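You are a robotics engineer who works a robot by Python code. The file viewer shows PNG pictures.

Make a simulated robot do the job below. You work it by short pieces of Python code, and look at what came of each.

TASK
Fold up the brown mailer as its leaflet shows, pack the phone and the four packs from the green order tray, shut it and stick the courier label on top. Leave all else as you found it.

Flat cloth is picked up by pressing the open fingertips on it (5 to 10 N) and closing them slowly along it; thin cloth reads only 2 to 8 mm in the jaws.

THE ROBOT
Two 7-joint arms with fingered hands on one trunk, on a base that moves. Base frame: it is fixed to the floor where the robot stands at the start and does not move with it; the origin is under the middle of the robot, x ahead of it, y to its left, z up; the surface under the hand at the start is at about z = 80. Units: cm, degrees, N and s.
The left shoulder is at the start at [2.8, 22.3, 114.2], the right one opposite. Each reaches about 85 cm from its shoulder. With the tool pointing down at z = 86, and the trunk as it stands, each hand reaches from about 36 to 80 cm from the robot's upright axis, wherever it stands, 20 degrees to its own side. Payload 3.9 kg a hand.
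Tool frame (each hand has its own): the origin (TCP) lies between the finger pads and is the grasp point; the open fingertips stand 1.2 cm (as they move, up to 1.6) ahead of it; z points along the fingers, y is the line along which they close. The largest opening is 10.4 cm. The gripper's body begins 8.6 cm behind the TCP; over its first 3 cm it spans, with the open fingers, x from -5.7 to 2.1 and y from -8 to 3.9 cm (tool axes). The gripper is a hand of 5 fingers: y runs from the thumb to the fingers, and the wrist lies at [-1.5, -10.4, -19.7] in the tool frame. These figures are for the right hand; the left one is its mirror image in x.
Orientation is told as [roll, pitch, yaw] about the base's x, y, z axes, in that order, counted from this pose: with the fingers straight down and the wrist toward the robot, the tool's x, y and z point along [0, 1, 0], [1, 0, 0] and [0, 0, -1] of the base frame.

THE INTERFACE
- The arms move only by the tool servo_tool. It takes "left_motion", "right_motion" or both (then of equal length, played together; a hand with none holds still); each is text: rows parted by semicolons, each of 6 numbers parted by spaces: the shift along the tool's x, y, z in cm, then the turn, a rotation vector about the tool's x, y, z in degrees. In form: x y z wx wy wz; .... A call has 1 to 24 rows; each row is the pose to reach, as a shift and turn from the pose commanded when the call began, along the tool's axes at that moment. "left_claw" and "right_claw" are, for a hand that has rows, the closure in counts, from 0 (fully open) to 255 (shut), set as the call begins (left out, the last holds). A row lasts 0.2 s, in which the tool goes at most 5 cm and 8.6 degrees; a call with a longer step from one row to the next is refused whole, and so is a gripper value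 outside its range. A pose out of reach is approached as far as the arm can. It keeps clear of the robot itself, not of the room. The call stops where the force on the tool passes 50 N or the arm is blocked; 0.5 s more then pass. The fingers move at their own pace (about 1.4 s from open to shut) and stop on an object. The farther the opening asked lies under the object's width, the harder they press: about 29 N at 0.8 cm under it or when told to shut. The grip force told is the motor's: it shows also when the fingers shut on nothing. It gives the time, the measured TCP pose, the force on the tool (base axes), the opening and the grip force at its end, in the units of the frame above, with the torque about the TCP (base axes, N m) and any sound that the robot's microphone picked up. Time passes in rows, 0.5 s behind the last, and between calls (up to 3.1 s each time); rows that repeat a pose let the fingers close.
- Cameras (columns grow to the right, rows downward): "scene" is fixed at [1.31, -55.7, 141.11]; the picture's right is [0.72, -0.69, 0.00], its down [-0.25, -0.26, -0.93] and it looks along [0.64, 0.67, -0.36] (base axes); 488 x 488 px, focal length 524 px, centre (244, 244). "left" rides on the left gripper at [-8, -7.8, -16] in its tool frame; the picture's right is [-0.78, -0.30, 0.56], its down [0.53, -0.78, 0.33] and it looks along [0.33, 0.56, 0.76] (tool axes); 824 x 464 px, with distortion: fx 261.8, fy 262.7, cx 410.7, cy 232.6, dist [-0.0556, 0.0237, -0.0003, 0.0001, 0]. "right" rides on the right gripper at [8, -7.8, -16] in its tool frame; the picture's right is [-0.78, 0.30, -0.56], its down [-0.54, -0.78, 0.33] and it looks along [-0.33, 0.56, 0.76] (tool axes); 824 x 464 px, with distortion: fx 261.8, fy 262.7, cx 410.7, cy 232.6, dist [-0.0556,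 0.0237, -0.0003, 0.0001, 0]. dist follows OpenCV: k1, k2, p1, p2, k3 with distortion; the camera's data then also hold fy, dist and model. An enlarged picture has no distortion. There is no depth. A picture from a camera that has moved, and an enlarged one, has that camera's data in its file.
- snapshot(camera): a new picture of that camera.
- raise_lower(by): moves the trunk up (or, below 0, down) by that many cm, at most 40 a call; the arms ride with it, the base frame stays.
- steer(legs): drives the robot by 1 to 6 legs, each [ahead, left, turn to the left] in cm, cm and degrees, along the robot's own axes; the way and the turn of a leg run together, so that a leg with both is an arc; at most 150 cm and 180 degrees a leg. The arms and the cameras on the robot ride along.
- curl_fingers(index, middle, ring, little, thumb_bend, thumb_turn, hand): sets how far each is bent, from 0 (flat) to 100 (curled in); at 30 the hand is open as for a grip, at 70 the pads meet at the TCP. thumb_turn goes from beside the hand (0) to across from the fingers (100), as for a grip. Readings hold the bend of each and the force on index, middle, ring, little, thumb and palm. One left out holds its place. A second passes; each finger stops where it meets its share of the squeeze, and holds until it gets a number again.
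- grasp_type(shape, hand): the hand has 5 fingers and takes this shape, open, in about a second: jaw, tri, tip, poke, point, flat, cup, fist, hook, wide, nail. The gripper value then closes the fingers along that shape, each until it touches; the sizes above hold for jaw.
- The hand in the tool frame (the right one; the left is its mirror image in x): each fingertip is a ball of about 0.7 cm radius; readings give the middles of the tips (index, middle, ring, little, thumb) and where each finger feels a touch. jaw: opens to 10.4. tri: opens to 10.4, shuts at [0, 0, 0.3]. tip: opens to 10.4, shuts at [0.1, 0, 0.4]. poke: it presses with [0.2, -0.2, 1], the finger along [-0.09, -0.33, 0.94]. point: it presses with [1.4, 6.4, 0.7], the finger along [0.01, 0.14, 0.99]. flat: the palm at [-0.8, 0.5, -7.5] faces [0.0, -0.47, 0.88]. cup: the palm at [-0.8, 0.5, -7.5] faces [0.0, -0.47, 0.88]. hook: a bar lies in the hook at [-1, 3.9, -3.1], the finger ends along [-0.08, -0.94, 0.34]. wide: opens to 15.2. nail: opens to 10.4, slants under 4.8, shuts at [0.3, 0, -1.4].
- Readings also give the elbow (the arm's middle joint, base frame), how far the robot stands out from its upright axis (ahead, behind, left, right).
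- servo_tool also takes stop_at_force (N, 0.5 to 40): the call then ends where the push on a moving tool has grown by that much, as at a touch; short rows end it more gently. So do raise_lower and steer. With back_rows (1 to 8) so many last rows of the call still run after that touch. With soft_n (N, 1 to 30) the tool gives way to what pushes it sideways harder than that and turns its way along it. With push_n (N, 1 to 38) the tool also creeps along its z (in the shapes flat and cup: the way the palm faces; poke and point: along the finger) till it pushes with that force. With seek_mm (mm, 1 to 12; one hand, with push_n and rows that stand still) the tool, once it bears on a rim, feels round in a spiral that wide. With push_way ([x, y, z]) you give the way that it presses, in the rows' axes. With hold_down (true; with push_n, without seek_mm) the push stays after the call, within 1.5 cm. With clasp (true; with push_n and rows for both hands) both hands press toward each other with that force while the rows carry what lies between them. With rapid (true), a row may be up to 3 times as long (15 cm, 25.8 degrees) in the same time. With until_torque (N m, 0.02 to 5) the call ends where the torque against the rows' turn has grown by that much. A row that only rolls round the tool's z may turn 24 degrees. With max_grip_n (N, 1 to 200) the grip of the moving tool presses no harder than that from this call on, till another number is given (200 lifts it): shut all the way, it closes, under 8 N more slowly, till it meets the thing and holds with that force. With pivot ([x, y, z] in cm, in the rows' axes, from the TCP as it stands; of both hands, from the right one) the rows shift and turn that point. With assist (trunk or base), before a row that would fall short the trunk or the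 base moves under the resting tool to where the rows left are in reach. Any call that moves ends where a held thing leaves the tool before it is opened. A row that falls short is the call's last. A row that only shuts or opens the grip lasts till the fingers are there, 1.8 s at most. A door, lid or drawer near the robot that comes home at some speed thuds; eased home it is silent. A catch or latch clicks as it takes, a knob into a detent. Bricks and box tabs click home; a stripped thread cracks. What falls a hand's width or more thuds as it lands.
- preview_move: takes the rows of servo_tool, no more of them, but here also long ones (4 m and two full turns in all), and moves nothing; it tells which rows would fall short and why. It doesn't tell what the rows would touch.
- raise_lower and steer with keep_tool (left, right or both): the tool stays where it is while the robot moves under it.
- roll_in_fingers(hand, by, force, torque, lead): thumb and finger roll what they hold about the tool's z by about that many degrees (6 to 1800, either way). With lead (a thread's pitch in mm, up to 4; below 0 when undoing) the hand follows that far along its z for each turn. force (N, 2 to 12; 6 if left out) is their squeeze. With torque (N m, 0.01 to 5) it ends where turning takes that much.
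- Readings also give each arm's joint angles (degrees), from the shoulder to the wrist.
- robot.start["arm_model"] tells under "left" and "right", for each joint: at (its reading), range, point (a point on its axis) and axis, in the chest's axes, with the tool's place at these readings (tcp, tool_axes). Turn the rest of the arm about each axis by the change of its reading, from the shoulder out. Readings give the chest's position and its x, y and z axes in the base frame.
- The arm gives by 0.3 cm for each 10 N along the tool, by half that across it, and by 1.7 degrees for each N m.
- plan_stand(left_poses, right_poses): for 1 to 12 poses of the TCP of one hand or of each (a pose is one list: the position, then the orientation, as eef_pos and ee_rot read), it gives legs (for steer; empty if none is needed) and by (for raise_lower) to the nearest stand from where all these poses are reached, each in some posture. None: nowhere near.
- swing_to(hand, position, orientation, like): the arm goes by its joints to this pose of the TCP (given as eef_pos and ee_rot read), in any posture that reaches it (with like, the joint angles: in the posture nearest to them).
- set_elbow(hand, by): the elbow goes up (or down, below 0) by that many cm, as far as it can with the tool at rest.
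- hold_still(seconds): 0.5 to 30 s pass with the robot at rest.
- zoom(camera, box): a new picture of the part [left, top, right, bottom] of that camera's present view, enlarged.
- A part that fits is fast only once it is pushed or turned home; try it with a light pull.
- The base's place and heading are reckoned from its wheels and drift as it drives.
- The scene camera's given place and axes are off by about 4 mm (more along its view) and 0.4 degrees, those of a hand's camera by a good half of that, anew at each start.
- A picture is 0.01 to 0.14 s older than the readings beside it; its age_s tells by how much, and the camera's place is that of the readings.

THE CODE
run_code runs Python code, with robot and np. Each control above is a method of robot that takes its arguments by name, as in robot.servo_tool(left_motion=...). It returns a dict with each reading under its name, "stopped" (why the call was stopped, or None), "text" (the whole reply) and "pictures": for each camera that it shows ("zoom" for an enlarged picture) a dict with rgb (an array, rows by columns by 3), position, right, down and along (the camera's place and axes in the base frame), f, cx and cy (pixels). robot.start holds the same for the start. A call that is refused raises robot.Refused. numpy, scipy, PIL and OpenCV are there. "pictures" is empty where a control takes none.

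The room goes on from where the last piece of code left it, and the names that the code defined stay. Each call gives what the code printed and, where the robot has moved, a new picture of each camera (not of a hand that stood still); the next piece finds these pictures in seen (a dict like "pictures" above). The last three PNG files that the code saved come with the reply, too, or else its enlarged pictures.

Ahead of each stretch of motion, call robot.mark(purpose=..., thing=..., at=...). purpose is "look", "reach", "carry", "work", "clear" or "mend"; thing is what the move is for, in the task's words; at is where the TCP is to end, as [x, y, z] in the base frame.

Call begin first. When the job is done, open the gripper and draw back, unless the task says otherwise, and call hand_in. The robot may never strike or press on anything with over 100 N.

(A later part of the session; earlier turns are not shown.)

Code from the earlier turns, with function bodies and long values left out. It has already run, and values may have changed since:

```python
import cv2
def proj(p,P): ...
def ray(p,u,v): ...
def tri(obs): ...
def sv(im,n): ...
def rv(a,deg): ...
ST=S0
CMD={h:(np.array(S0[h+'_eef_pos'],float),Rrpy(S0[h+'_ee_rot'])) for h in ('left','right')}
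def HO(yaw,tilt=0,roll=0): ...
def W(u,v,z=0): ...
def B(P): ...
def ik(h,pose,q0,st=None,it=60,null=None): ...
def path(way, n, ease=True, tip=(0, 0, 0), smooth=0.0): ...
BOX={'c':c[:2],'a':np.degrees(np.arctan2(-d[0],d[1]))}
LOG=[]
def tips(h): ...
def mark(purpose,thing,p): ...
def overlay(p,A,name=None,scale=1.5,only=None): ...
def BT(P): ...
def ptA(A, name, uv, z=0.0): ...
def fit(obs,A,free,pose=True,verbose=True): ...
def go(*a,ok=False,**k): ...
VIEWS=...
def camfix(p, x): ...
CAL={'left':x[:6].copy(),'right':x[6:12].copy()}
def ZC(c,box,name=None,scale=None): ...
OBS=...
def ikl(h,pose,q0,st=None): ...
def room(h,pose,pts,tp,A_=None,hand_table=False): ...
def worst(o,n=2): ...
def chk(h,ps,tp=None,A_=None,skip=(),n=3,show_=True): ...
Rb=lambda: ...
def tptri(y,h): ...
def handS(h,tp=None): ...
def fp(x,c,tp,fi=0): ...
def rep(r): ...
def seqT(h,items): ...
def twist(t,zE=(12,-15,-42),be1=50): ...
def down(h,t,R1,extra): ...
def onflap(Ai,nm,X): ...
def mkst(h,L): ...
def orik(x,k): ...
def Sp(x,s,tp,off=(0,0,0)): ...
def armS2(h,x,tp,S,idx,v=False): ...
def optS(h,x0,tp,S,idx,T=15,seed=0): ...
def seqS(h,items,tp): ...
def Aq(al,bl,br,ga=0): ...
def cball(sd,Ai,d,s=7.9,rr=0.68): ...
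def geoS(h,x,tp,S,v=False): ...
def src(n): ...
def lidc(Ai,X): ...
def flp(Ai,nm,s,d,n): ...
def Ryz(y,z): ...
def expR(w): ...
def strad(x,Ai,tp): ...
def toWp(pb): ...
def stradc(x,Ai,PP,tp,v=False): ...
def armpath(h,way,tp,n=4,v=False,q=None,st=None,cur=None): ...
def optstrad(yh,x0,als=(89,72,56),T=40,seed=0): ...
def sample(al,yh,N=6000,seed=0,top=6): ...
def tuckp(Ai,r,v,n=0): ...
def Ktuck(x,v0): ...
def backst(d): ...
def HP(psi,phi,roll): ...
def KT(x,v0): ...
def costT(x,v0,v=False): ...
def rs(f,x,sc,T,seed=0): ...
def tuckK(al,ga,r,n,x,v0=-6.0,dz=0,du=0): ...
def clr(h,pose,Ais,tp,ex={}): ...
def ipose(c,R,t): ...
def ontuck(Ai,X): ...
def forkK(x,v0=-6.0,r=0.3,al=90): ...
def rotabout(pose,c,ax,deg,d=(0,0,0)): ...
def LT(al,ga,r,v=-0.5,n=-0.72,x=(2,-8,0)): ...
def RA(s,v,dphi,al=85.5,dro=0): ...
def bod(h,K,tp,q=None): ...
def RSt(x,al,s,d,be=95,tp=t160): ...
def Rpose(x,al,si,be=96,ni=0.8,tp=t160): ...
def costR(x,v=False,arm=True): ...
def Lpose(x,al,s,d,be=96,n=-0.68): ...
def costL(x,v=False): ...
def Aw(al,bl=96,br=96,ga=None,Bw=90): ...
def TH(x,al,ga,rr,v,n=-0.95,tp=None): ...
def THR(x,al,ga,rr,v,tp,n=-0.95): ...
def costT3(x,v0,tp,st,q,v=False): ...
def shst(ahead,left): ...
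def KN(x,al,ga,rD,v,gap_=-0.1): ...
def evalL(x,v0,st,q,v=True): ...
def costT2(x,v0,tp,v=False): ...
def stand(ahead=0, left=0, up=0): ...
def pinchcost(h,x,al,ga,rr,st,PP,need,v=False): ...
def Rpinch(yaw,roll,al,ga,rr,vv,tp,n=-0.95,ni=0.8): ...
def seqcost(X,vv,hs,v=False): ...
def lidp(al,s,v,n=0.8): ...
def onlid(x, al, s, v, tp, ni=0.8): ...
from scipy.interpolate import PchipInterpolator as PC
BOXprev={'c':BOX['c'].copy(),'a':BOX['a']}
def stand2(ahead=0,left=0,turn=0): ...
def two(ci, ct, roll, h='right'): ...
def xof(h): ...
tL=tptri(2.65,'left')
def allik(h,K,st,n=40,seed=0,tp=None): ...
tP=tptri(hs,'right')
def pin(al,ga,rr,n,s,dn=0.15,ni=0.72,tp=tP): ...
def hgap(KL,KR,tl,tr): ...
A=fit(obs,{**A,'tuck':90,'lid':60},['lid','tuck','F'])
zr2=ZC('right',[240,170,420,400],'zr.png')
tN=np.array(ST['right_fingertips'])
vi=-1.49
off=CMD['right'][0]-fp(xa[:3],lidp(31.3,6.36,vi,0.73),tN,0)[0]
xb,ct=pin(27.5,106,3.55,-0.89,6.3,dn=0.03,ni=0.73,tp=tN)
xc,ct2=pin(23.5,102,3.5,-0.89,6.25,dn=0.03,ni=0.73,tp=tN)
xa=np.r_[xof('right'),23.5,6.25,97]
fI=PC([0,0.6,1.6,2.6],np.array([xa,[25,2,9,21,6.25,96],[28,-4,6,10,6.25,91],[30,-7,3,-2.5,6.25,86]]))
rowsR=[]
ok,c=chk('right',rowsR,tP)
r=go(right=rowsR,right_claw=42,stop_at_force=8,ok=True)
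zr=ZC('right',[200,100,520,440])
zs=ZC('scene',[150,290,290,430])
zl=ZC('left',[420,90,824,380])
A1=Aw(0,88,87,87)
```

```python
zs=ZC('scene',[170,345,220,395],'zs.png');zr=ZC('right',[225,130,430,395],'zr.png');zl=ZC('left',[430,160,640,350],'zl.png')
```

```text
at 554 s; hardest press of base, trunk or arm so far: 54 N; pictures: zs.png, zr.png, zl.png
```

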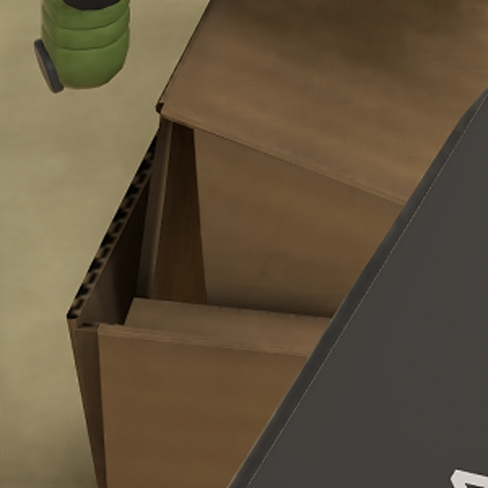

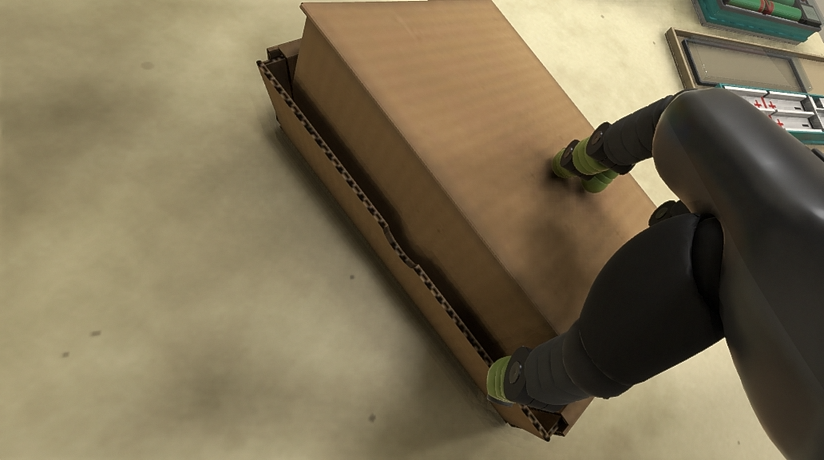

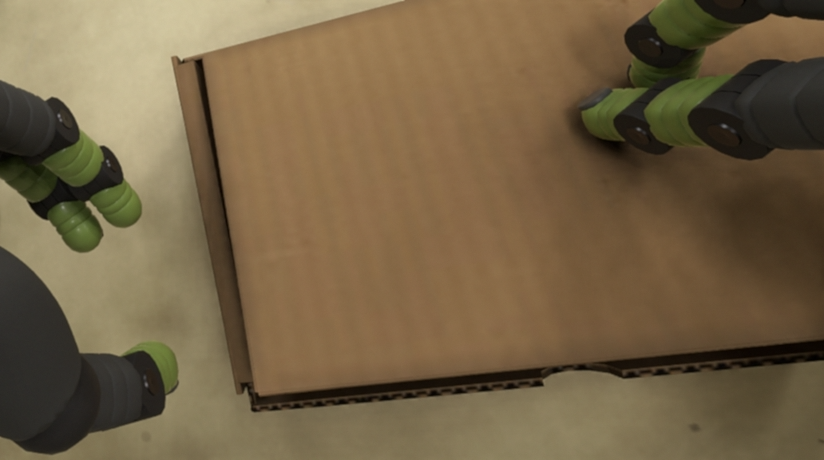

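```python
obs=[(zl,'lid',(13.55,9.72),(201,56)),(zl,'lid',(25.9,9.72),(255,394)),(zl,'F',(-13.45,10.5),(252,404)),(zl,'SL',(6.55,17.95),(174,60)),(zl,'F',(-13.45,1.07),(543,378)),
(zr,'lid',(25.9,9.72),(304,9)),(zr,'F',(-13.45,10.5),(263,63)),(zr,'F',(-13.45,-10.5),(549,436)),(zr,'SR',(-6.55,-17.95),(564,434)),(zr,'F',(-13.45,1.07),(388,229)),
(zs,'SR',(-6.55,-17.95),(100,331)),(zs,'F',(-13.45,-10.5),(76,320)),(zs,'lid',(25.9,-9.72),(163,113))]
A=fit(obs,{**A,'tuck':95,'lid':75},['lid','F']);al=180-A['B']-A['lid'];print('alpha',al)
for ga in (88,92,96,100,104):
    Ai={**A,'tuck':ga};P=np.array([proj(zs,W(*tuckp(Ai,r_,-9.27))) for r_ in (0,2,4.3)]);Q=np.array([proj(zr,W(*tuckp(Ai,r_,9.27,-.26))) for r_ in (0,2,4.3)])
    print(ga,P.round(0).tolist(),Q.round(0).tolist(),tuckp(Ai,6.4,0).round(2))
for ga in (88,): print([flp(A,'dR',s,d,0).round(1) for s,d in [(1.3,3),(5.4,6.13),(9.45,6.13)]])
print(lidc(A,B(tips('right'))[[0,1]])[0].round(2))
print(LOG[-1]['text'][:1500])
```

```text
box at [ 6.57 -7.24] turn -59.8 {'lid': np.float64(72.6), 'F': np.float64(85.7)} res [0.06 0.15 0.24 0.06 0.18 0.12 0.22 0.17 0.07 0.25 0.24 0.09 0.12]
alpha 16.71594195077998
88 [[169.0, 105.0], [138.0, 194.0], [104.0, 294.0]] [[305.0, 15.0], [291.0, 50.0], [277.0, 85.0]] [-7.52  0.    4.79]
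92 [[169.0, 105.0], [146.0, 196.0], [120.0, 299.0]] [[305.0, 16.0], [294.0, 50.0], [283.0, 84.0]] [-7.09  0.    4.66]
96 [[169.0, 105.0], [153.0, 199.0], [136.0, 304.0]] [[305.0, 16.0], [297.0, 50.0], [290.0, 83.0]] [-6.65  0.    4.56]
100 [[169.0, 105.0], [161.0, 200.0], [152.0, 308.0]] [[305.0, 16.0], [301.0, 49.0], [296.0, 81.0]] [-6.21  0.    4.5 ]
104 [[169.0, 105.0], [169.0, 202.0], [168.0, 311.0]] [[305.0, 17.0], [304.0, 49.0], [302.0, 80.0]] [-5.77  0.    4.46]
[array([ 4.3, -9.9,  4.8]), array([ -0.6, -10.2,   3. ]), array([ -4.4, -10.2,   4.2])]
[[ 6.09 -1.54  1.  ]
 [ 5.23 -3.03  1.1 ]]
t: 553.6
left_eef_pos: [67.92, 15.1, 92.01]
left_ee_rot: [-7.6, 22.9, -37.1]
left_contact_force: [0.4, 0.0, -0.6]
left_wrist_torque: [0.04, -0.01, 0.01]
left_opening: 3.8
left_grip_force: 0.1
left_shape: tri
left_bend: [55.0, 55.0, 95.0, 96.0, 55.0, 100.0]
left_finger forces: [0.0, 0.0, 0.0, 0.0, 0.1, 0.0]
left_fingertips: [[-0.91, 2.59, 0.4], [0.87, 2.58, 0.41], [2.53, -0.72, -5.53], [3.57, -0.83, -6.13], [0.02, -2.87, 0.29]]
left_joint angles: [110.5, 30.5, -70.8, 50.5, 89.6, -98.5, -10.1]
left_elbow: [41.33, 27.4, 103.75]
right_eef_pos: [52.52, 6.22, 90.48]
right_ee_rot: [7.5, 0.9, -28.0]
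right_contact_force: [0.1, 0.6, 0.0]
right_wrist_torque: [0.01, 0.0, 0.01]
right_opening: 8.94
right_grip_force: 7.6
right_shape: tri
right_bend: [34.0, 36.0, 95.0, 96.0, 37.0, 98.0]
right_finger forces: [0.0, 0.1, 0.0, 0.0, 0.0, 0.1]
right_fingertips: [[0.79, 4.99, 0.5], [-0.92, 5.09, 0.43], [-2.48, -0.7, -5.64], [-3.66, -0.84, -6.26], [0.07, -4.99, 0.36]]
right_joint angles: [127.4, -12.0, -93.9, 82.3, -101.1, 96.7, -59.0]
right_elbow: [40.18, -23.2, 112.28]
right joints allow a turn about the tool's z of: [20.0, -100.0]
trunk travel left (down, up): [-13.0, 26.2]
robot x, y, heading: [3.21, -8.31, -1.8]
stands out: [72.3, 43.7, 44.5, 28.6]
chest position: [7.61, -8.38, 100.6]
chest axes: [[0.9694, -0.0287, -0.2439], [0.0291, 0.9996, -0.0019], [0.2438, -0.0052, 0.9698]]
hardest press of base, trunk or arm so far: 54 N
stops so far: 1
stopped in row 8 (right hand): the force on the tool
at 554 s; hardest press of base, trunk or arm so far: 54 N; pictures: none, as the robot has not moved
```

```python
print(len(VIEWS))
ims=[]
for i in range(len(VIEWS)-72,len(VIEWS)-12):
    c,s,p=VIEWS[i];im=cv2.resize(np.ascontiguousarray(p['rgb']),(275,155),interpolation=cv2.INTER_AREA);cv2.putText(im,str(i)+c[0],(3,14),0,0.5,(255,255,0),1);ims.append(im)
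sv(np.vstack([np.hstack(ims[i:i+5]) for i in range(0,30,5)]),'m1.png');sv(np.vstack([np.hstack(ims[i:i+5]) for i in range(30,60,5)]),'m2.png')
```

```text
166
at 554 s; hardest press of base, trunk or arm so far: 54 N; pictures: m1.png, m2.png
```

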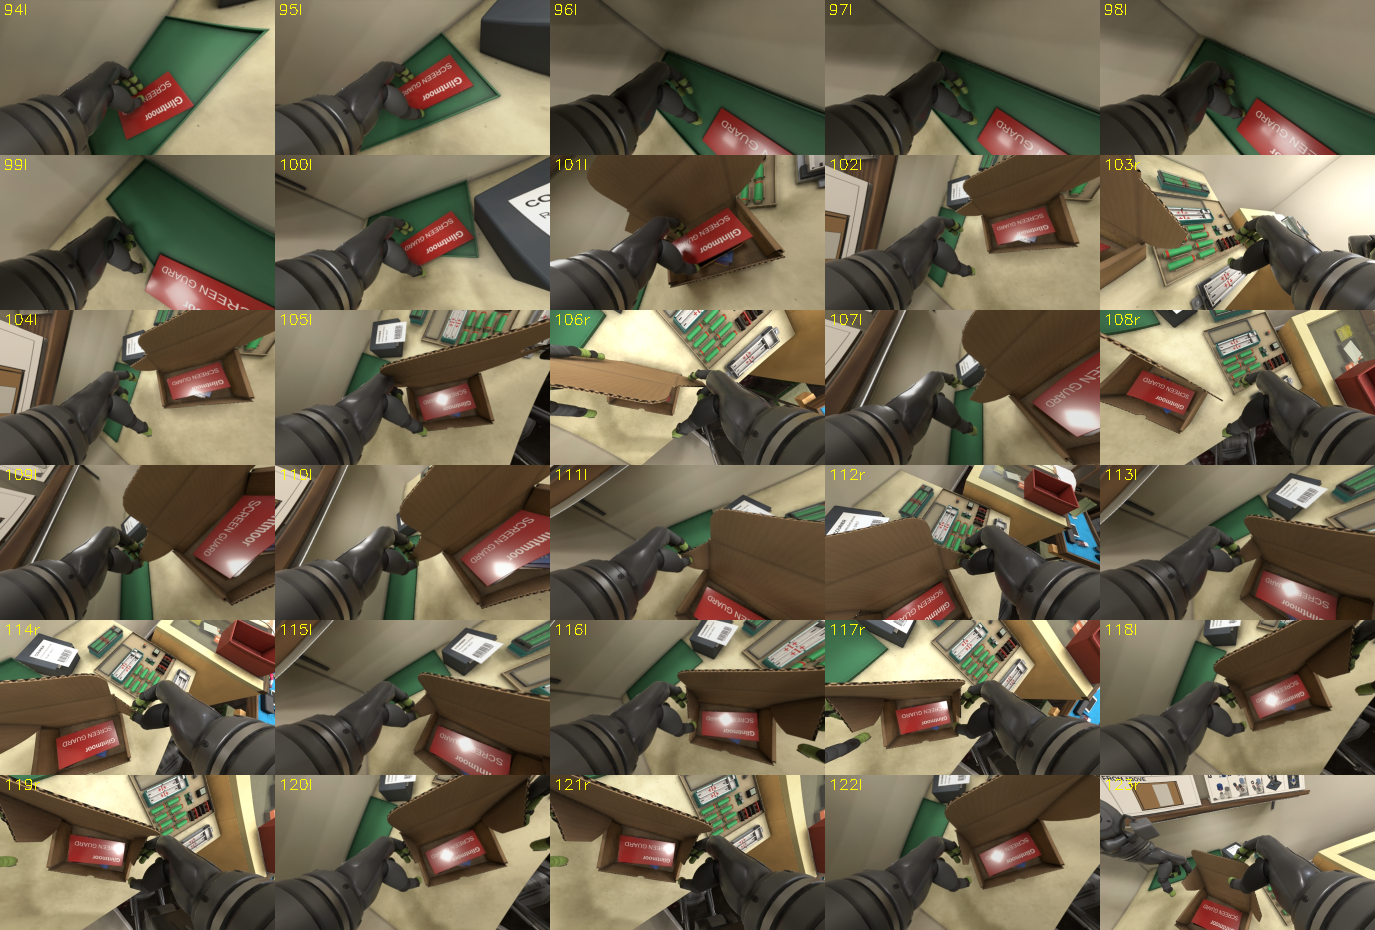

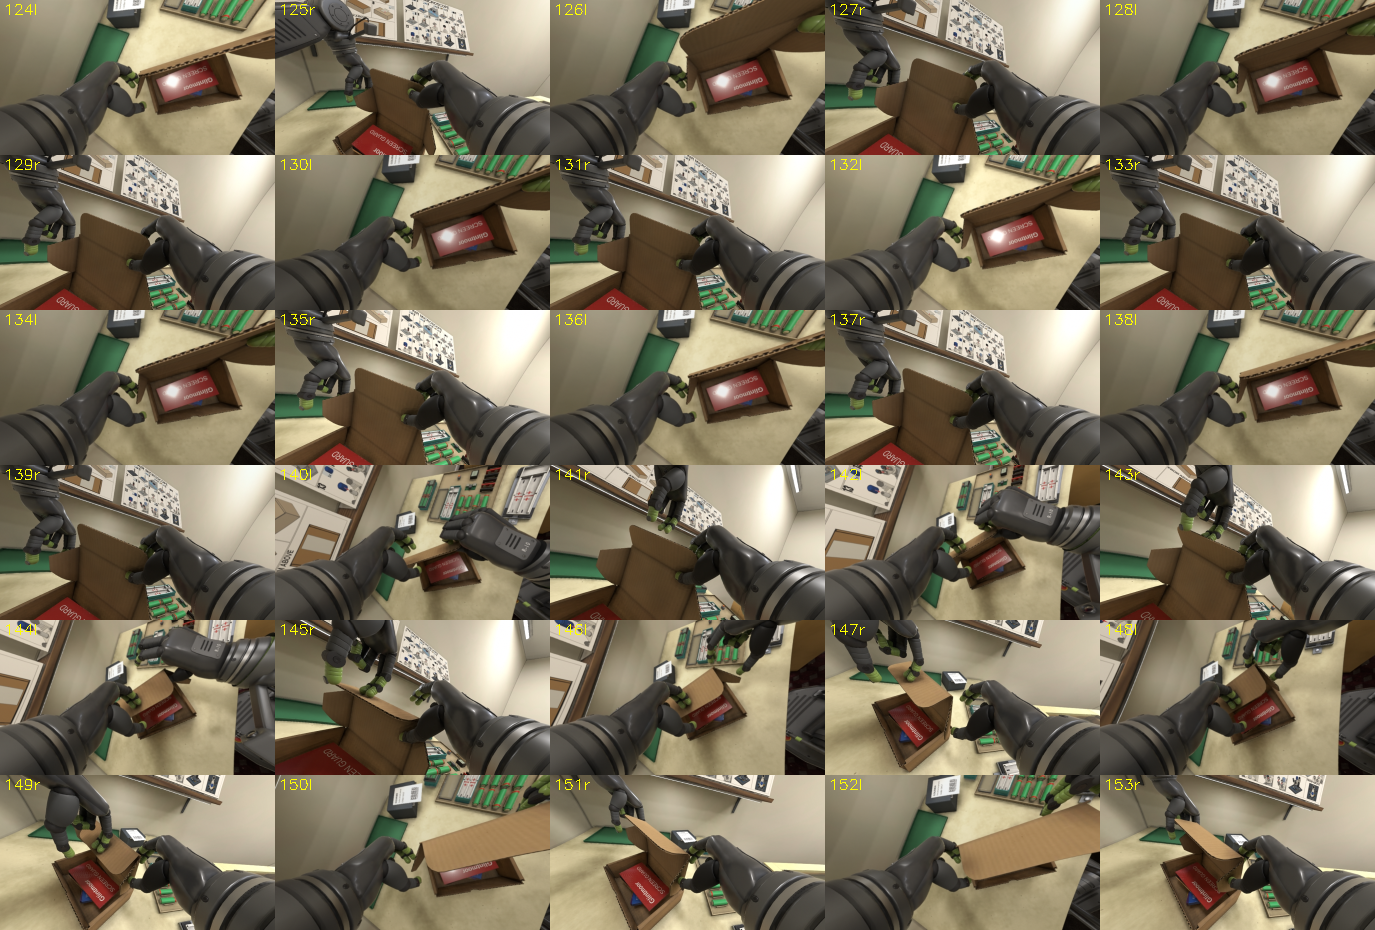

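```python
def crop(i,box,sc,name):
    p=VIEWS[i][2];x0,y0,x1,y1=box;im=cv2.resize(np.ascontiguousarray(p['rgb'][y0:y1,x0:x1]),None,fx=sc,fy=sc,interpolation=cv2.INTER_CUBIC);im=np.clip(255*(im/255.)**0.7,0,255).astype(np.uint8);sv(im,name)
crop(138,(430,110,760,340),3.5,'a.png');crop(147,(120,190,400,464),3.5,'b.png');crop(149,(130,200,400,464),3.5,'c.png')
```

```text
at 554 s; hardest press of base, trunk or arm so far: 54 N; pictures: a.png, b.png, c.png
```

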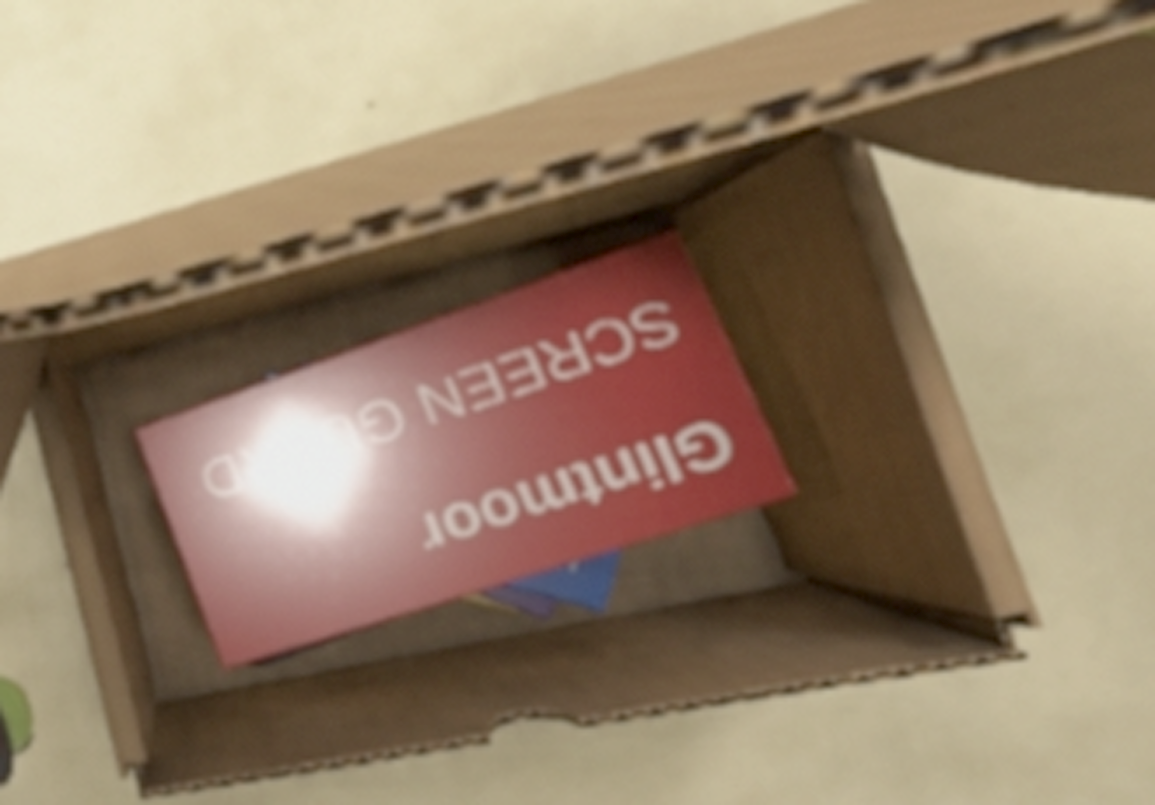

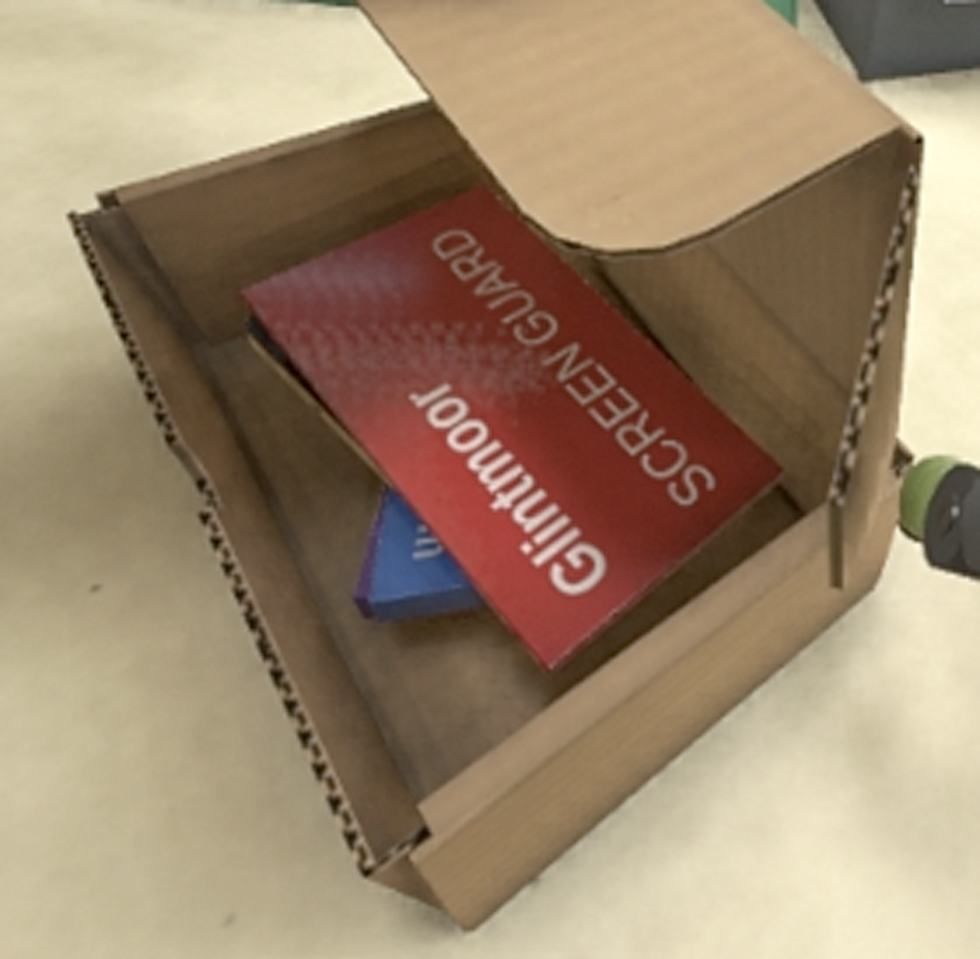

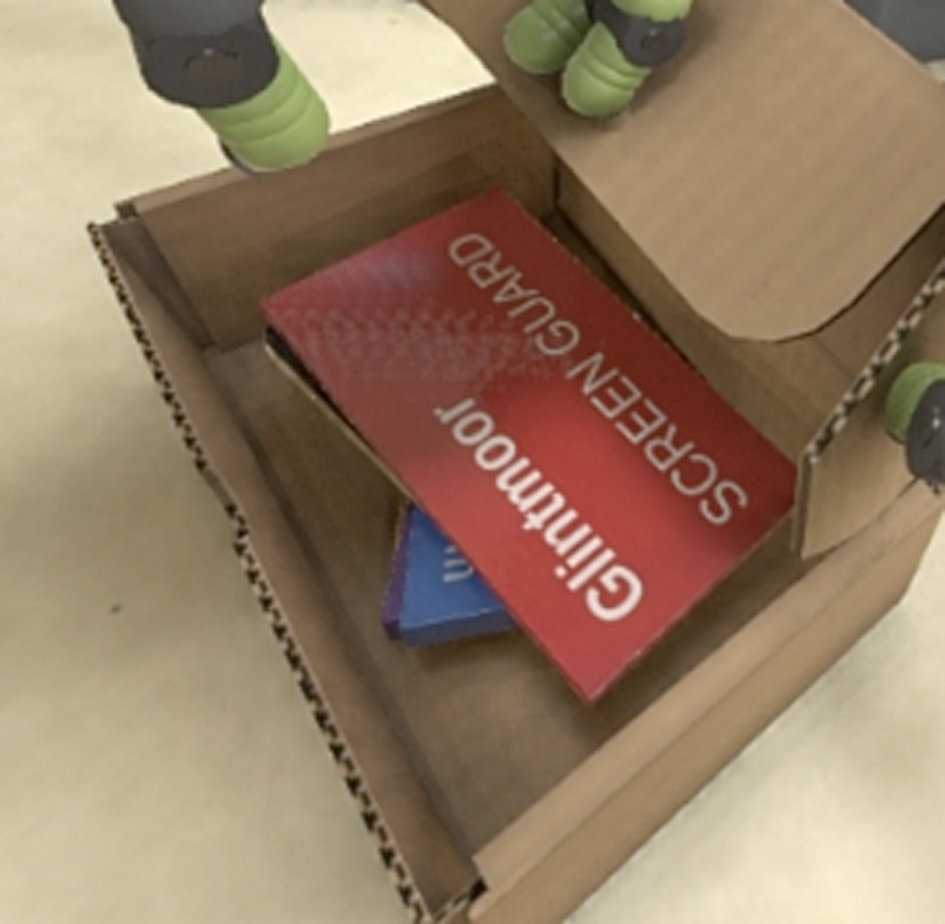

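```python
Bk={'c':BOX['c'].copy(),'a':BOX['a']};rays={}
def boxray(p,px):
    o,d=ray(p,*px);return B(o),Rb().T@d
def vw(i): c,s,p=VIEWS[i];return camfix(p,CAL[c])
cv=lambda px,o:((px[0]+.5)/3.5-.5+o[0],(px[1]+.5)/3.5-.5+o[1])
Afit={**A}
spec={138:((430,110),[('F',(-13.45,10.5),(142,792)),('F',(-13.45,-10.5),(1022,652)),('F',(-13.45,1.07),(492,738)),('SR',(-6.55,-17.95),(1040,624)),('SL',(-6.55,17.95),(119,772)),('SR',(6.55,-17.95),(866,140))],{'blue':(607,611),'purple':(545,617),'redLF':(224,667),'redRF':(796,492)}),
147:((120,190),[('F',(-13.45,10.5),(74,215)),('F',(-13.45,-10.5),(368,872)),('F',(-13.45,1.07),(175,445)),('SR',(-6.55,-17.95),(412,858)),('SL',(-6.55,17.95),(100,194)),('SR',(-6.55,-10.8),(470,930))],{'blue':(369,603),'blueB':(378,619),'purple':(354,598),'redLF':(242,293),'redRF':(550,669)}),
149:((130,200),[('F',(-13.45,10.5),(93,226)),('F',(-13.45,1.07),(207,470)),('F',(-13.45,-1.07),(234,522)),('SR',(-6.55,-17.95),(470,915)),('SL',(-6.55,17.95),(118,205))],{'blue':(400,628),'blueB':(409,645),'purple':(384,622),'redLF':(260,302),'redRF':(589,700)})}
for i,(o,ob,pts_) in spec.items():
    p=vw(i);BOX.update({'c':BOXprev['c'].copy(),'a':BOXprev['a']});fit([(p,n,uv,cv(px,o)) for n,uv,px in ob],{**A,'F':85},[])
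    for k,px in pts_.items(): rays.setdefault(k,[]).append(boxray(p,cv(px,o)))
BOX.update(Bk)
rays['blue'].append(boxray(zr2,(459,288)));rays['purple'].append(boxray(zr2,(433,281)))
for k,L_ in rays.items():
    M_=[np.eye(3)-np.outer(d,d) for o,d in L_];X=np.linalg.solve(sum(M_),sum(m@o for m,(o,d) in zip(M_,L_)));print(k,X.round(2),[round(np.linalg.norm(m@(X-o)),2) for m,(o,d) in zip(M_,L_)],[ (o+d*(4.3-o[2])/d[2])[:2].round(2).tolist() for o,d in L_] if k=='blue' else '')
print(ptA(A,'F',(-10.7,0)),ptA(A,'F',(-6.6,0)))
```

```text
box at [ 6.11 -9.26] turn -50.6 {} res [0.08 0.33 0.03 0.55 0.24 1.02]
box at [ 6.83 -9.87] turn -52.1 {} res [0.17 0.2  0.19 0.06 0.23 0.2 ]
box at [ 6.92 -9.68] turn -52.2 {} res [0.16 0.14 0.47 0.21 0.21]
blue [-5.25 -3.62  3.75] [np.float64(0.11), np.float64(0.07), np.float64(0.02), np.float64(0.06)] [[-5.01, -3.45], [-5.3, -3.86], [-5.28, -3.86], [-5.47, -3.69]]
purple [-5.47 -2.46  2.19] [np.float64(0.12), np.float64(0.13), np.float64(0.02), np.float64(0.11)] 
redLF [-4.55  7.42  4.88] [np.float64(0.03), np.float64(0.03), np.float64(0.01)] 
redRF [-2.77 -8.42  4.9 ] [np.float64(0.15), np.float64(0.11), np.float64(0.06)] 
blueB [-5.29 -4.32  4.18] [np.float64(0.0), np.float64(0.0)] 
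[-6.76708811e+00  8.83244658e-16  4.43815468e+00] [-6.46119135e+00  2.88457420e-15  3.49581930e-01]
at 554 s; hardest press of base, trunk or arm so far: 54 N; pictures: none, as the robot has not moved
```

```python
x0=xof('right');lc=lidc(A,B(CMD['right'][0]+CMD['right'][1]@tP[0]))[0][0];print(x0,lc)
kx=np.array([[*x0,16.7,lc[0],lc[1],lc[2]],[33,-1,10,16.7,8.2,-1.0,1.8],[42,0,11,16.7,10.9,-0.3,1.5],[43,0,11,16,11,-0.3,0.8],[43,0,0,-4,11,-0.3,0.73]])
fI=PC([0,0.4,1.0,1.4,3.6],kx);rowsR=[]
for t in np.arange(0.2,3.61,0.2):
    x=fI(t);K=onlid(x[:3],x[3],x[4],x[5],tP,x[6]);Ai=Aw(x[3],90,90,x[3]*0.6+88);rowsR.append(K)
    if round(t*5)%2==0: print(x.round(1),B(K[0]+K[1]@tP[4]).round(1),lidc(Ai,B(K[0]+tP[:2]@K[1].T))[0].round(2).tolist(),worst({k:v for k,v in clr('right',K,[Ai],tP).items() if k not in('lid/index','lid/middle')},2))
ok,c=chk('right',rowsR,tP);print([hgap(CMD['left'],K,tL,tP) for K in rowsR[::4]]);assert ok
mark('work','brown mailer lid',rowsR[-1][0])
r=go(right=rowsR,stop_at_force=13,ok=True);rep(r);print(r['stopped'],r.get('heard'),ST['right_finger forces'])
zr=ZC('right',[220,90,560,440]);zs=ZC('scene',[150,290,290,430]);zl=ZC('left',[420,90,824,380]);A1=Aw(0,88,87,87)
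overlay(zr,A1,'zr.png',1.2,only=['lid','F','SR']);overlay(zs,A1,'zs.png',1.5,only=['lid','F','SR']);overlay(zl,A1,'zl.png',1.2,only=['lid','F','SR'])
```

```text
[26.39338479 -0.90776477  7.49906942] [ 6.10575854 -1.45000326  1.13092829]
[33.  -1.  10.  16.7  8.2 -1.   1.8] [-8.9 -7.3 11.6] [[8.2, -1.0, 1.84], [7.19, -2.47, 1.8]] tuck/thumb 2.5 F/thumb 3.7
[40.  -0.3 10.9 16.7 10.4 -0.4  1.6] [-10.2  -7.6  11.9] [[10.38, -0.43, 1.67], [9.2, -1.77, 1.65]] tuck/index 1.6 dR/ringM 4.4
[42.7  0.  11.  16.5 11.  -0.3  1.1] [-10.6  -7.8  11.4] [[10.97, -0.3, 1.12], [9.74, -1.58, 1.11]] tuck/index 0.8 dR/ringM 4.1
[43.   0.  10.9 15.4 11.  -0.3  0.8] [-10.8  -7.9  11. ] [[11.0, -0.3, 0.81], [9.76, -1.58, 0.79]] tuck/index 0.6 dR/ringM 3.9
[43.   0.  10.1 13.4 11.  -0.3  0.8] [-10.9  -7.9  10.6] [[11.0, -0.3, 0.81], [9.76, -1.58, 0.76]] tuck/index 0.6 F/index 3.5
[43.   0.   8.5 10.4 11.  -0.3  0.7] [-11.   -7.9  10.1] [[11.0, -0.3, 0.81], [9.77, -1.59, 0.75]] tuck/index 0.6 F/index 3.0
[43.   0.   6.3  6.5 11.  -0.3  0.7] [-11.2  -7.9   9.4] [[11.0, -0.3, 0.81], [9.78, -1.59, 0.74]] tuck/index 0.6 F/index 2.4
[43.   0.   3.4  1.7 11.  -0.3  0.7] [-11.3  -7.9   8.5] [[11.0, -0.3, 0.82], [9.79, -1.6, 0.73]] tuck/index 0.6 F/index 1.8
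[43.   0.  -0.  -4.  11.  -0.3  0.7] [-11.4  -7.9   7.5] [[11.0, -0.3, 0.83], [9.79, -1.6, 0.73]] tuck/index 0.6 F/index 1.4
  chk right l [ 124  -18  -94   80 -105   94  -74] e0.0 sw -109 el [ 40 -20 110] table/ring 17.8 bin/upper 17.9 holder/upper 19.7
  chk right m [ 126  -18  -96   80 -103   92  -73] e0.0 sw -113 el [ 39 -20 111] table/ring 17.8 bin/upper 17.9 holder/upper 20.4
[(np.float64(12.5), 'cam', 'palm'), (np.float64(11.2), 'thumb', 'index'), (np.float64(11.3), 'thumb', 'index'), (np.float64(11.3), 'thumb', 'indexM'), (np.float64(11.4), 'thumb', 'indexM')]
  [right off [ 0.11 -0.04  0.31] 0.9 deg]
t 558.4 stopped=None
 R box[-7.58 -4.32  8.06] rot[0.2, -0.9, -11.6] F[1.2, 0.2, 6.6] T[-0.17, -0.33, 0.01] open 8.66 grip 0.0 ff[0.0, 7.1, 0.1, 0.0, 0.0, 0.0]
    q[ 125  -18  -93   80 -105   95  -73] elbow[39.73, -20.15, 110.05]
 extra {'right_touch': [None, [-1.11, 5.23, 1.24], None, None, None], "right joints allow a turn about the tool's z of": [0.0, -80.0], 'hardest press of base, trunk or arm so far': '54 N', 'stops so far': 1}
[[-0.91, 2.59, 0.4], [0.87, 2.58, 0.41], [2.53, -0.72, -5.53], [3.57, -0.83, -6.13], [0.02, -2.87, 0.29]] [[0.79, 5.14, 0.41], [-0.76, 5.13, 0.38], [-2.53, -0.64, -5.47], [-3.66, -0.84, -6.26], [0.03, -5.24, 0.37]]
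[[ 0.94 12.93 10.73]
 [-4.14 12.32 12.84]] [[ -4.35  -0.24   7.73]
 [-11.44  -7.86   7.61]] None [None, [-1.11, 5.23, 1.24], None, None, None]
mean F box [-0.33  0.23  1.1 ] [0.53 1.09 6.6 ]
None None [0.0, 7.1, 0.1, 0.0, 0.0, 0.0]
at 558 s; hardest press of base, trunk or arm so far: 54 N; pictures: scene, right, zr.png, zs.png, zl.png
```

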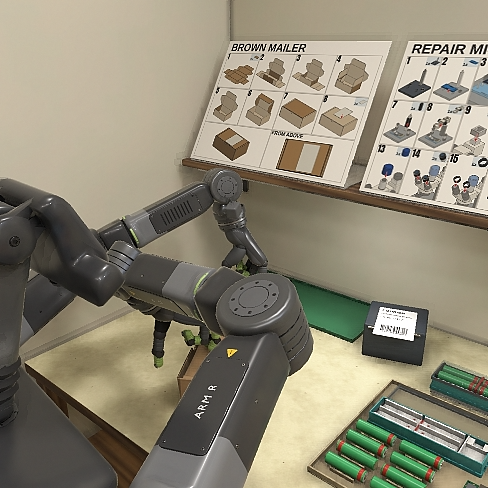

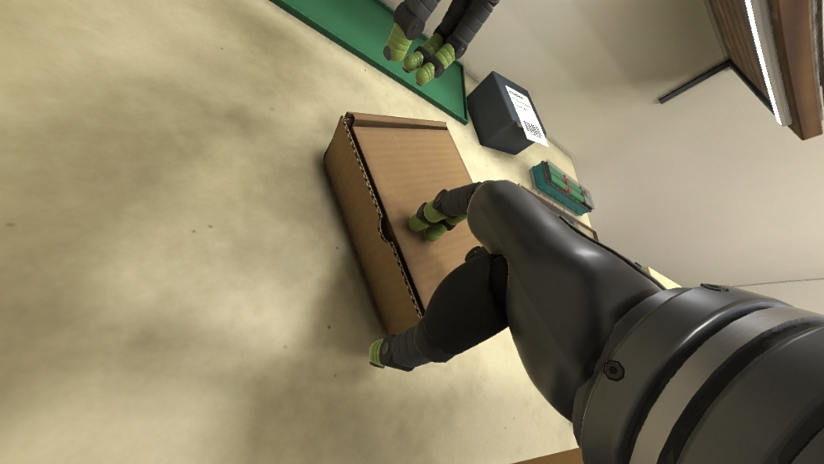

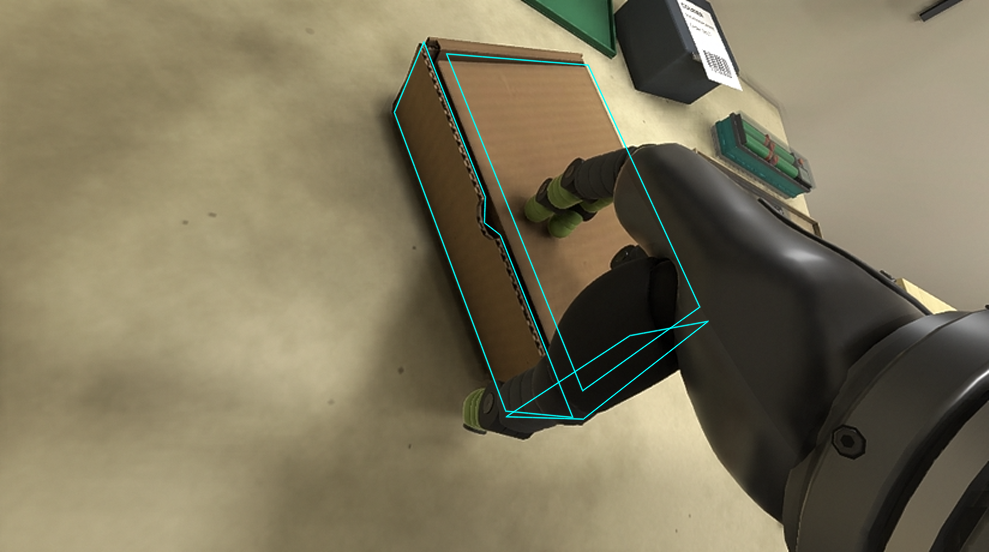

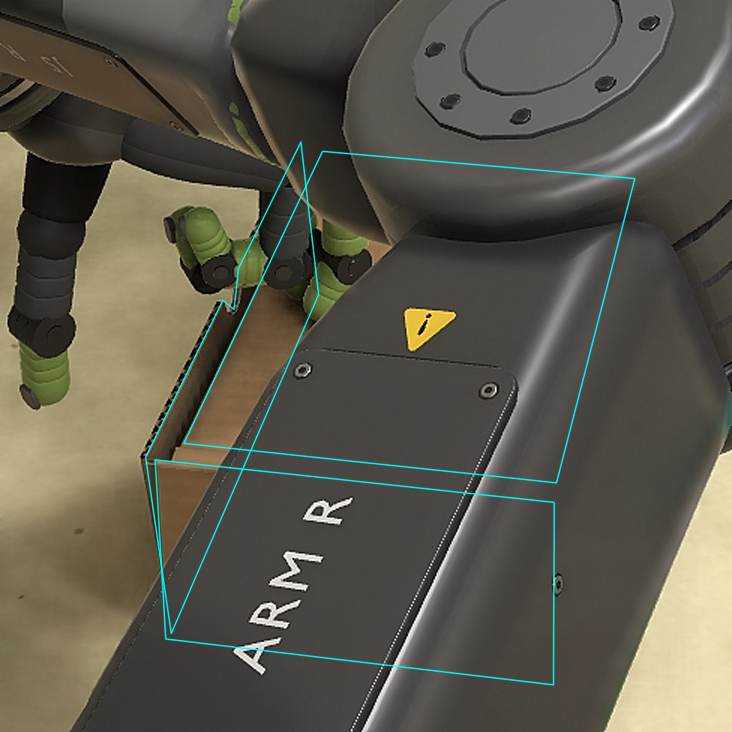

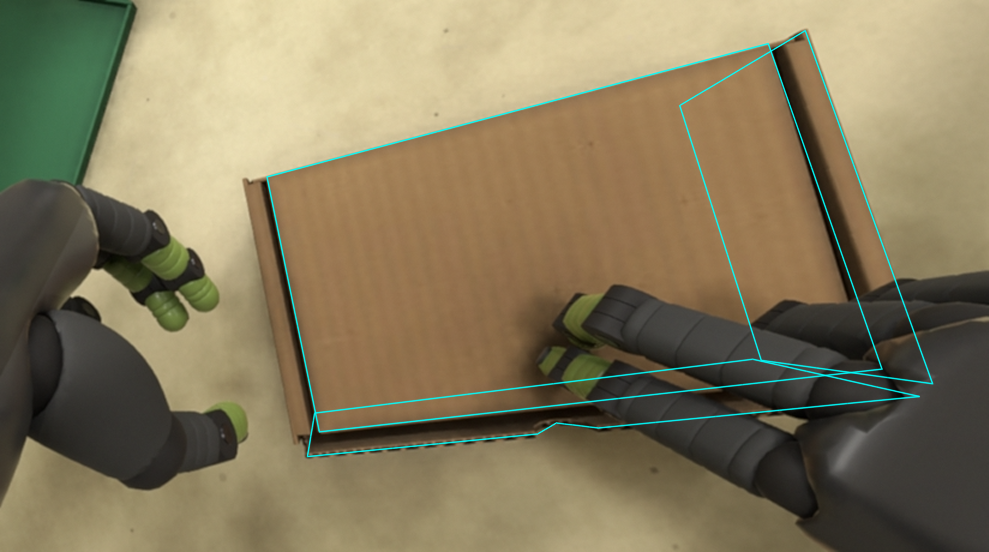

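```python
print(OBS)
zs=ZC('scene',[345,280,488,470],'zs.png')
crop(len(VIEWS)-5 if VIEWS[-5][0]=='right' else len(VIEWS)-4,(480,20,824,330),3,'a.png')
print([(i,VIEWS[i][0],BT(np.array(VIEWS[i][2]['position'])).round(0)) for i in range(len(VIEWS)-12,len(VIEWS))])
n1,P1,r1=handS('right',tptri(2.0,'right'))
for n in ['index','indexM','indexP','middle','middleM','middleP','ring','ringM','ringP','little','littleM','littleP','thumb','thumbM','thumbB']: print(n,[(p.round(1).tolist(),round(float(r_),2)) for k,p,r_ in zip(n1,P1,r1) if k==n])
```

```text
{'btray': (-3.3, 10, -62, -30.3, 2.5), 'btray2': (10, 28, -62, -30.3, 4.5), 'holder': (-13.7, -6.3, -58, -35.2, 3.3), 'printer': (29, 45, -35, -19, 9.5), 'htab': (-11.4, -8.9, -35.3, -33.3, 1.2), 'bin': (-41, -13, -85, -62.5, 17.5)}
[(154, 'left', array([13., -2., 31.])), (155, 'right', array([-16., -13.,  25.])), (156, 'left', array([13., -2., 31.])), (157, 'right', array([-16., -13.,  25.])), (158, 'left', array([13., -2., 31.])), (159, 'right', array([-3., -6., 33.])), (160, 'left', array([13., -3., 30.])), (161, 'right', array([-3., -8., 32.])), (162, 'left', array([13., -3., 30.])), (163, 'right', array([-3., -8., 32.])), (164, 'left', array([13., -3., 30.])), (165, 'right', array([-4.,  1., 28.]))]
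index [([0.9, 2.9, -1.2], 0.78), ([0.9, 2.4, -0.4], 0.75), ([0.9, 2.0, 0.4], 0.72)]
indexM [([0.9, 3.5, -3.6], 0.85), ([0.9, 3.2, -2.4], 0.81), ([0.9, 2.9, -1.2], 0.78)]
indexP [([0.9, 3.1, -7.9], 1.0), ([0.9, 3.2, -6.8], 0.96), ([0.9, 3.3, -5.8], 0.93), ([0.9, 3.4, -4.7], 0.89), ([0.9, 3.5, -3.6], 0.85)]
middle [([-0.9, 3.5, -0.9], 0.78), ([-0.9, 2.7, -0.2], 0.75), ([-0.9, 2.0, 0.4], 0.72)]
middleM [([-1.0, 4.4, -3.4], 0.85), ([-1.0, 3.9, -2.1], 0.81), ([-0.9, 3.5, -0.9], 0.78)]
middleP [([-1.1, 3.2, -8.1], 1.0), ([-1.1, 3.5, -6.9], 0.96), ([-1.0, 3.8, -5.7], 0.93), ([-1.0, 4.1, -4.5], 0.89), ([-1.0, 4.4, -3.4], 0.85)]
ring [([-2.6, -0.2, -3.8], 0.78), ([-2.6, -0.5, -4.7], 0.75), ([-2.5, -0.7, -5.6], 0.72), ([-1.5, -5.5, -13.3], 3.2), ([-1.5, -7.2, -15.5], 3.2)]
ringM [([-2.8, 2.3, -3.5], 0.85), ([-2.7, 1.0, -3.6], 0.81), ([-2.6, -0.2, -3.8], 0.78)]
ringP [([-3.0, 3.0, -8.1], 1.0), ([-2.9, 2.8, -6.9], 0.96), ([-2.9, 2.6, -5.8], 0.93), ([-2.8, 2.5, -4.6], 0.89), ([-2.8, 2.3, -3.5], 0.85)]
little [([-3.9, 0.2, -4.7], 0.78), ([-3.7, -0.3, -5.5], 0.75), ([-3.6, -0.8, -6.2], 0.72)]
littleM [([-4.2, 2.3, -4.9], 0.85), ([-4.0, 1.2, -4.8], 0.81), ([-3.9, 0.2, -4.7], 0.78)]
littleP [([-4.7, 2.5, -8.5], 1.0), ([-4.6, 2.4, -7.6], 0.96), ([-4.4, 2.4, -6.7], 0.93), ([-4.3, 2.3, -5.8], 0.89), ([-4.2, 2.3, -4.9], 0.85)]
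thumb [([0.0, -3.1, -1.6], 0.9), ([0.0, -2.6, -0.7], 0.84), ([0.0, -2.0, 0.2], 0.78)]
thumbM [([0.0, -3.8, -5.0], 1.05), ([0.0, -3.6, -3.8], 1.01), ([0.0, -3.3, -2.7], 0.96), ([0.0, -3.1, -1.6], 0.92)]
thumbB [([0.0, -2.3, -9.1], 1.35), ([0.0, -2.7, -8.1], 1.29), ([0.0, -3.0, -7.0], 1.23), ([0.0, -3.4, -6.0], 1.16), ([0.0, -3.8, -5.0], 1.1)]
at 558 s; hardest press of base, trunk or arm so far: 54 N; pictures: zs.png, a.png
```

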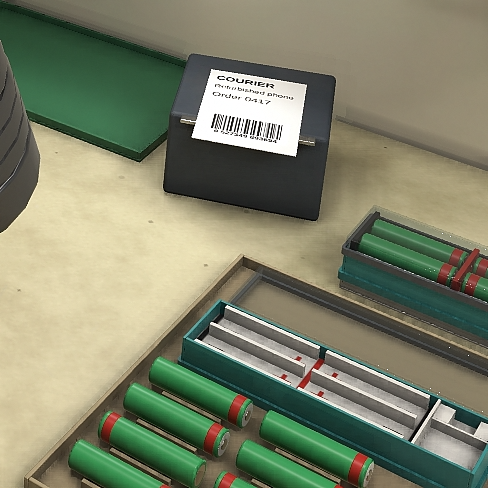

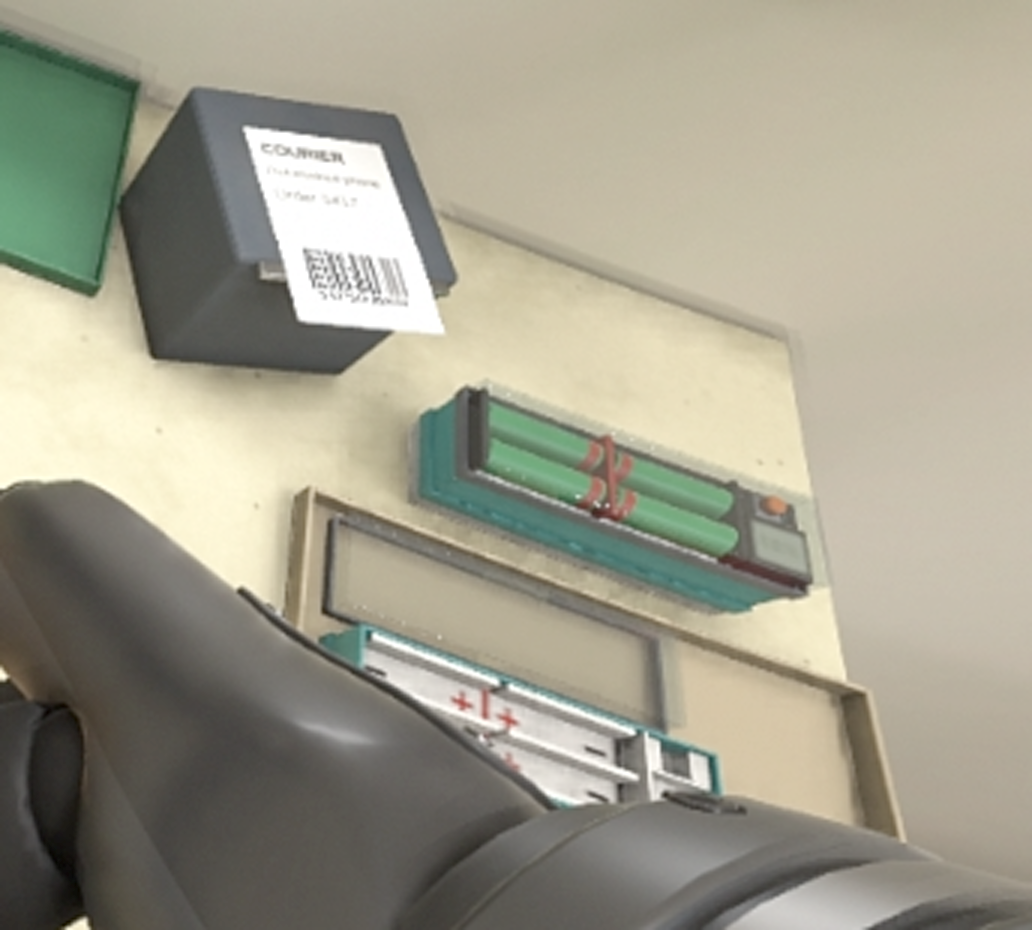

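```python
p161=vw(161);c3=lambda x,y:((x+.5)/3-.5+480,(y+.5)/3-.5+20)
for k,(s_,r_) in {'tray corner':((243,255),(308,486)),'pack top front-left':((343,241),(456,468)),'pack top back-left':((376,208),(486,381)),'module back-left':((221,300),(362,627)),'printer bottom FL':((164,191),(154,357)),'printer bottom FR':((318,221),(340,373)),'label BL':((193,137),(299,322)),'label BR':((296,156),(445,333)),'label TL':((210,69),(244,127))}.items():
    X,e=tri([(zs,*s_),(p161,*c3(*r_))]);print(k,BT(X).round(1),X.round(1),e)
```

```text
tray corner [ 25.3 -31.3   0.8] [ 78.9 -16.   80.8] [0.19, 0.19]
pack top front-left [ 27.7 -37.4   3.3] [ 81.9 -21.9  83.3] [0.39, 0.39]
pack top back-left [ 32.5 -38.    4.1] [ 86.7 -22.   84.1] [0.1, 0.1]
module back-left [ 17.3 -33.3   2.5] [ 71.2 -18.8  82.5] [0.2, 0.2]
printer bottom FL [ 30.2 -22.3   0.1] [83.  -6.6 80.1] [0.09, 0.09]
printer bottom FR [ 34.3 -33.3  -0.1] [ 88.1 -17.2  79.9] [0.14, 0.14]
label BL [ 27.8 -25.3   7.2] [80.9 -9.9 87.2] [0.2, 0.2]
label BR [ 30.3 -32.4   7.3] [ 84.1 -16.7  87.3] [0.12, 0.12]
label TL [ 38.4 -21.4   7.4] [91.1 -5.  87.4] [0.12, 0.12]
at 558 s; hardest press of base, trunk or arm so far: 54 N; pictures: none, as the robot has not moved
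```

```python
OBS['btray2']=(10,25.6,-62,-31,1.5);OBS['module']=(10.5,17.8,-56,-33.1,3.0);OBS['pack']=(27,33.5,-59,-37,4.6);OBS['printer']=(33.5,45,-34,-19,7.6)
LF=np.array([82.55,-13.25,87.35]);la=25.3;ld=np.array([np.cos(np.radians(la)),np.sin(np.radians(la)),0]);ll=np.array([-ld[1],ld[0],0])
tS=tptri(0.72,'right');tO=tptri(2.4,'right')
def palmup(yaw,th=0,roll=0): return HO(yaw+180,-90+th,-roll)
def boxgap(h,K,tp,top=7.7):
    nm,P,r_=handS(h,tp);X=B(K[0]+P@K[1].T);d=np.linalg.norm(np.maximum(0,np.maximum(np.array([-7.3,-11.1,-5])-X,X-np.array([6.75,11.1,top]))),axis=1)-r_;return round(d.min(),1),nm[d.argmin()]
qn=np.array(ST['right_joint angles'])
for ob in (0,-10,-20):
    Kp=(LF+ld*0.6+ll*0.5,palmup(la+ob));q,e,pts=ik('right',Kp,[114,16,-111,65,-102,32,37]);print(ob,'pick',q.round(),round(e,2),worst(room('right',Kp,pts,tO),3))
    Rl=rv([0,0,1],BOX['a']+180)@rv([0,1,0],13)@rv([0,0,1],ob)@palmup(0);Kq=(W(5.4,-2.3,7.5+10.6*np.sin(np.radians(13))),Rl)
    for p in path([Kp,(Kp[0]+[-5,0,8],Kp[1]),Kq],20): q,e,pts=ikl('right',p,q)
    print('   place',q.round(),round(e,2),worst(room('right',Kq,pts,tS),3),boxgap('right',Kq,tS))
print(np.round(palmup(0),2))
```

```text
0 pick [ 114.   16. -112.   66. -106.   29.   41.] 0.0 btray2/indexP 1.4 printer/index 2.6 module/palm 3.1
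   place [108.   3. -86.  45. -51.  92. -83.] 0.0 btray/palm 8.7 shelf/cam 9.9 btray2/palm 10.1 (np.float64(-0.6), 'middleM')
-10 pick [ 115.   12. -114.   67. -118.   37.   62.] 0.01 btray2/indexP 1.6 printer/index 2.7 module/palm 3.3
   place [108.  12. -87.  61. -52.  79. -71.] 0.0 bin/elbow 7.6 btray/palm 8.6 btray2/palm 10.3 (np.float64(-0.6), 'middleM')
-20 pick [ 115.    8. -114.   65. -122.   45.   74.] 0.0 btray2/indexP 2.0 printer/middle 2.8 module/palm 4.1
   place [109.  18. -90.  73. -54.  66. -60.] 0.0 bin/elbow 4.7 btray/palm 8.6 counter/elbow 10.5 (np.float64(-0.6), 'middleM')
[[-0. -0.  1.]
 [-1.  0. -0.]
 [ 0. -1. -0.]]
at 558 s; hardest press of base, trunk or arm so far: 54 N; pictures: none, as the robot has not moved
```

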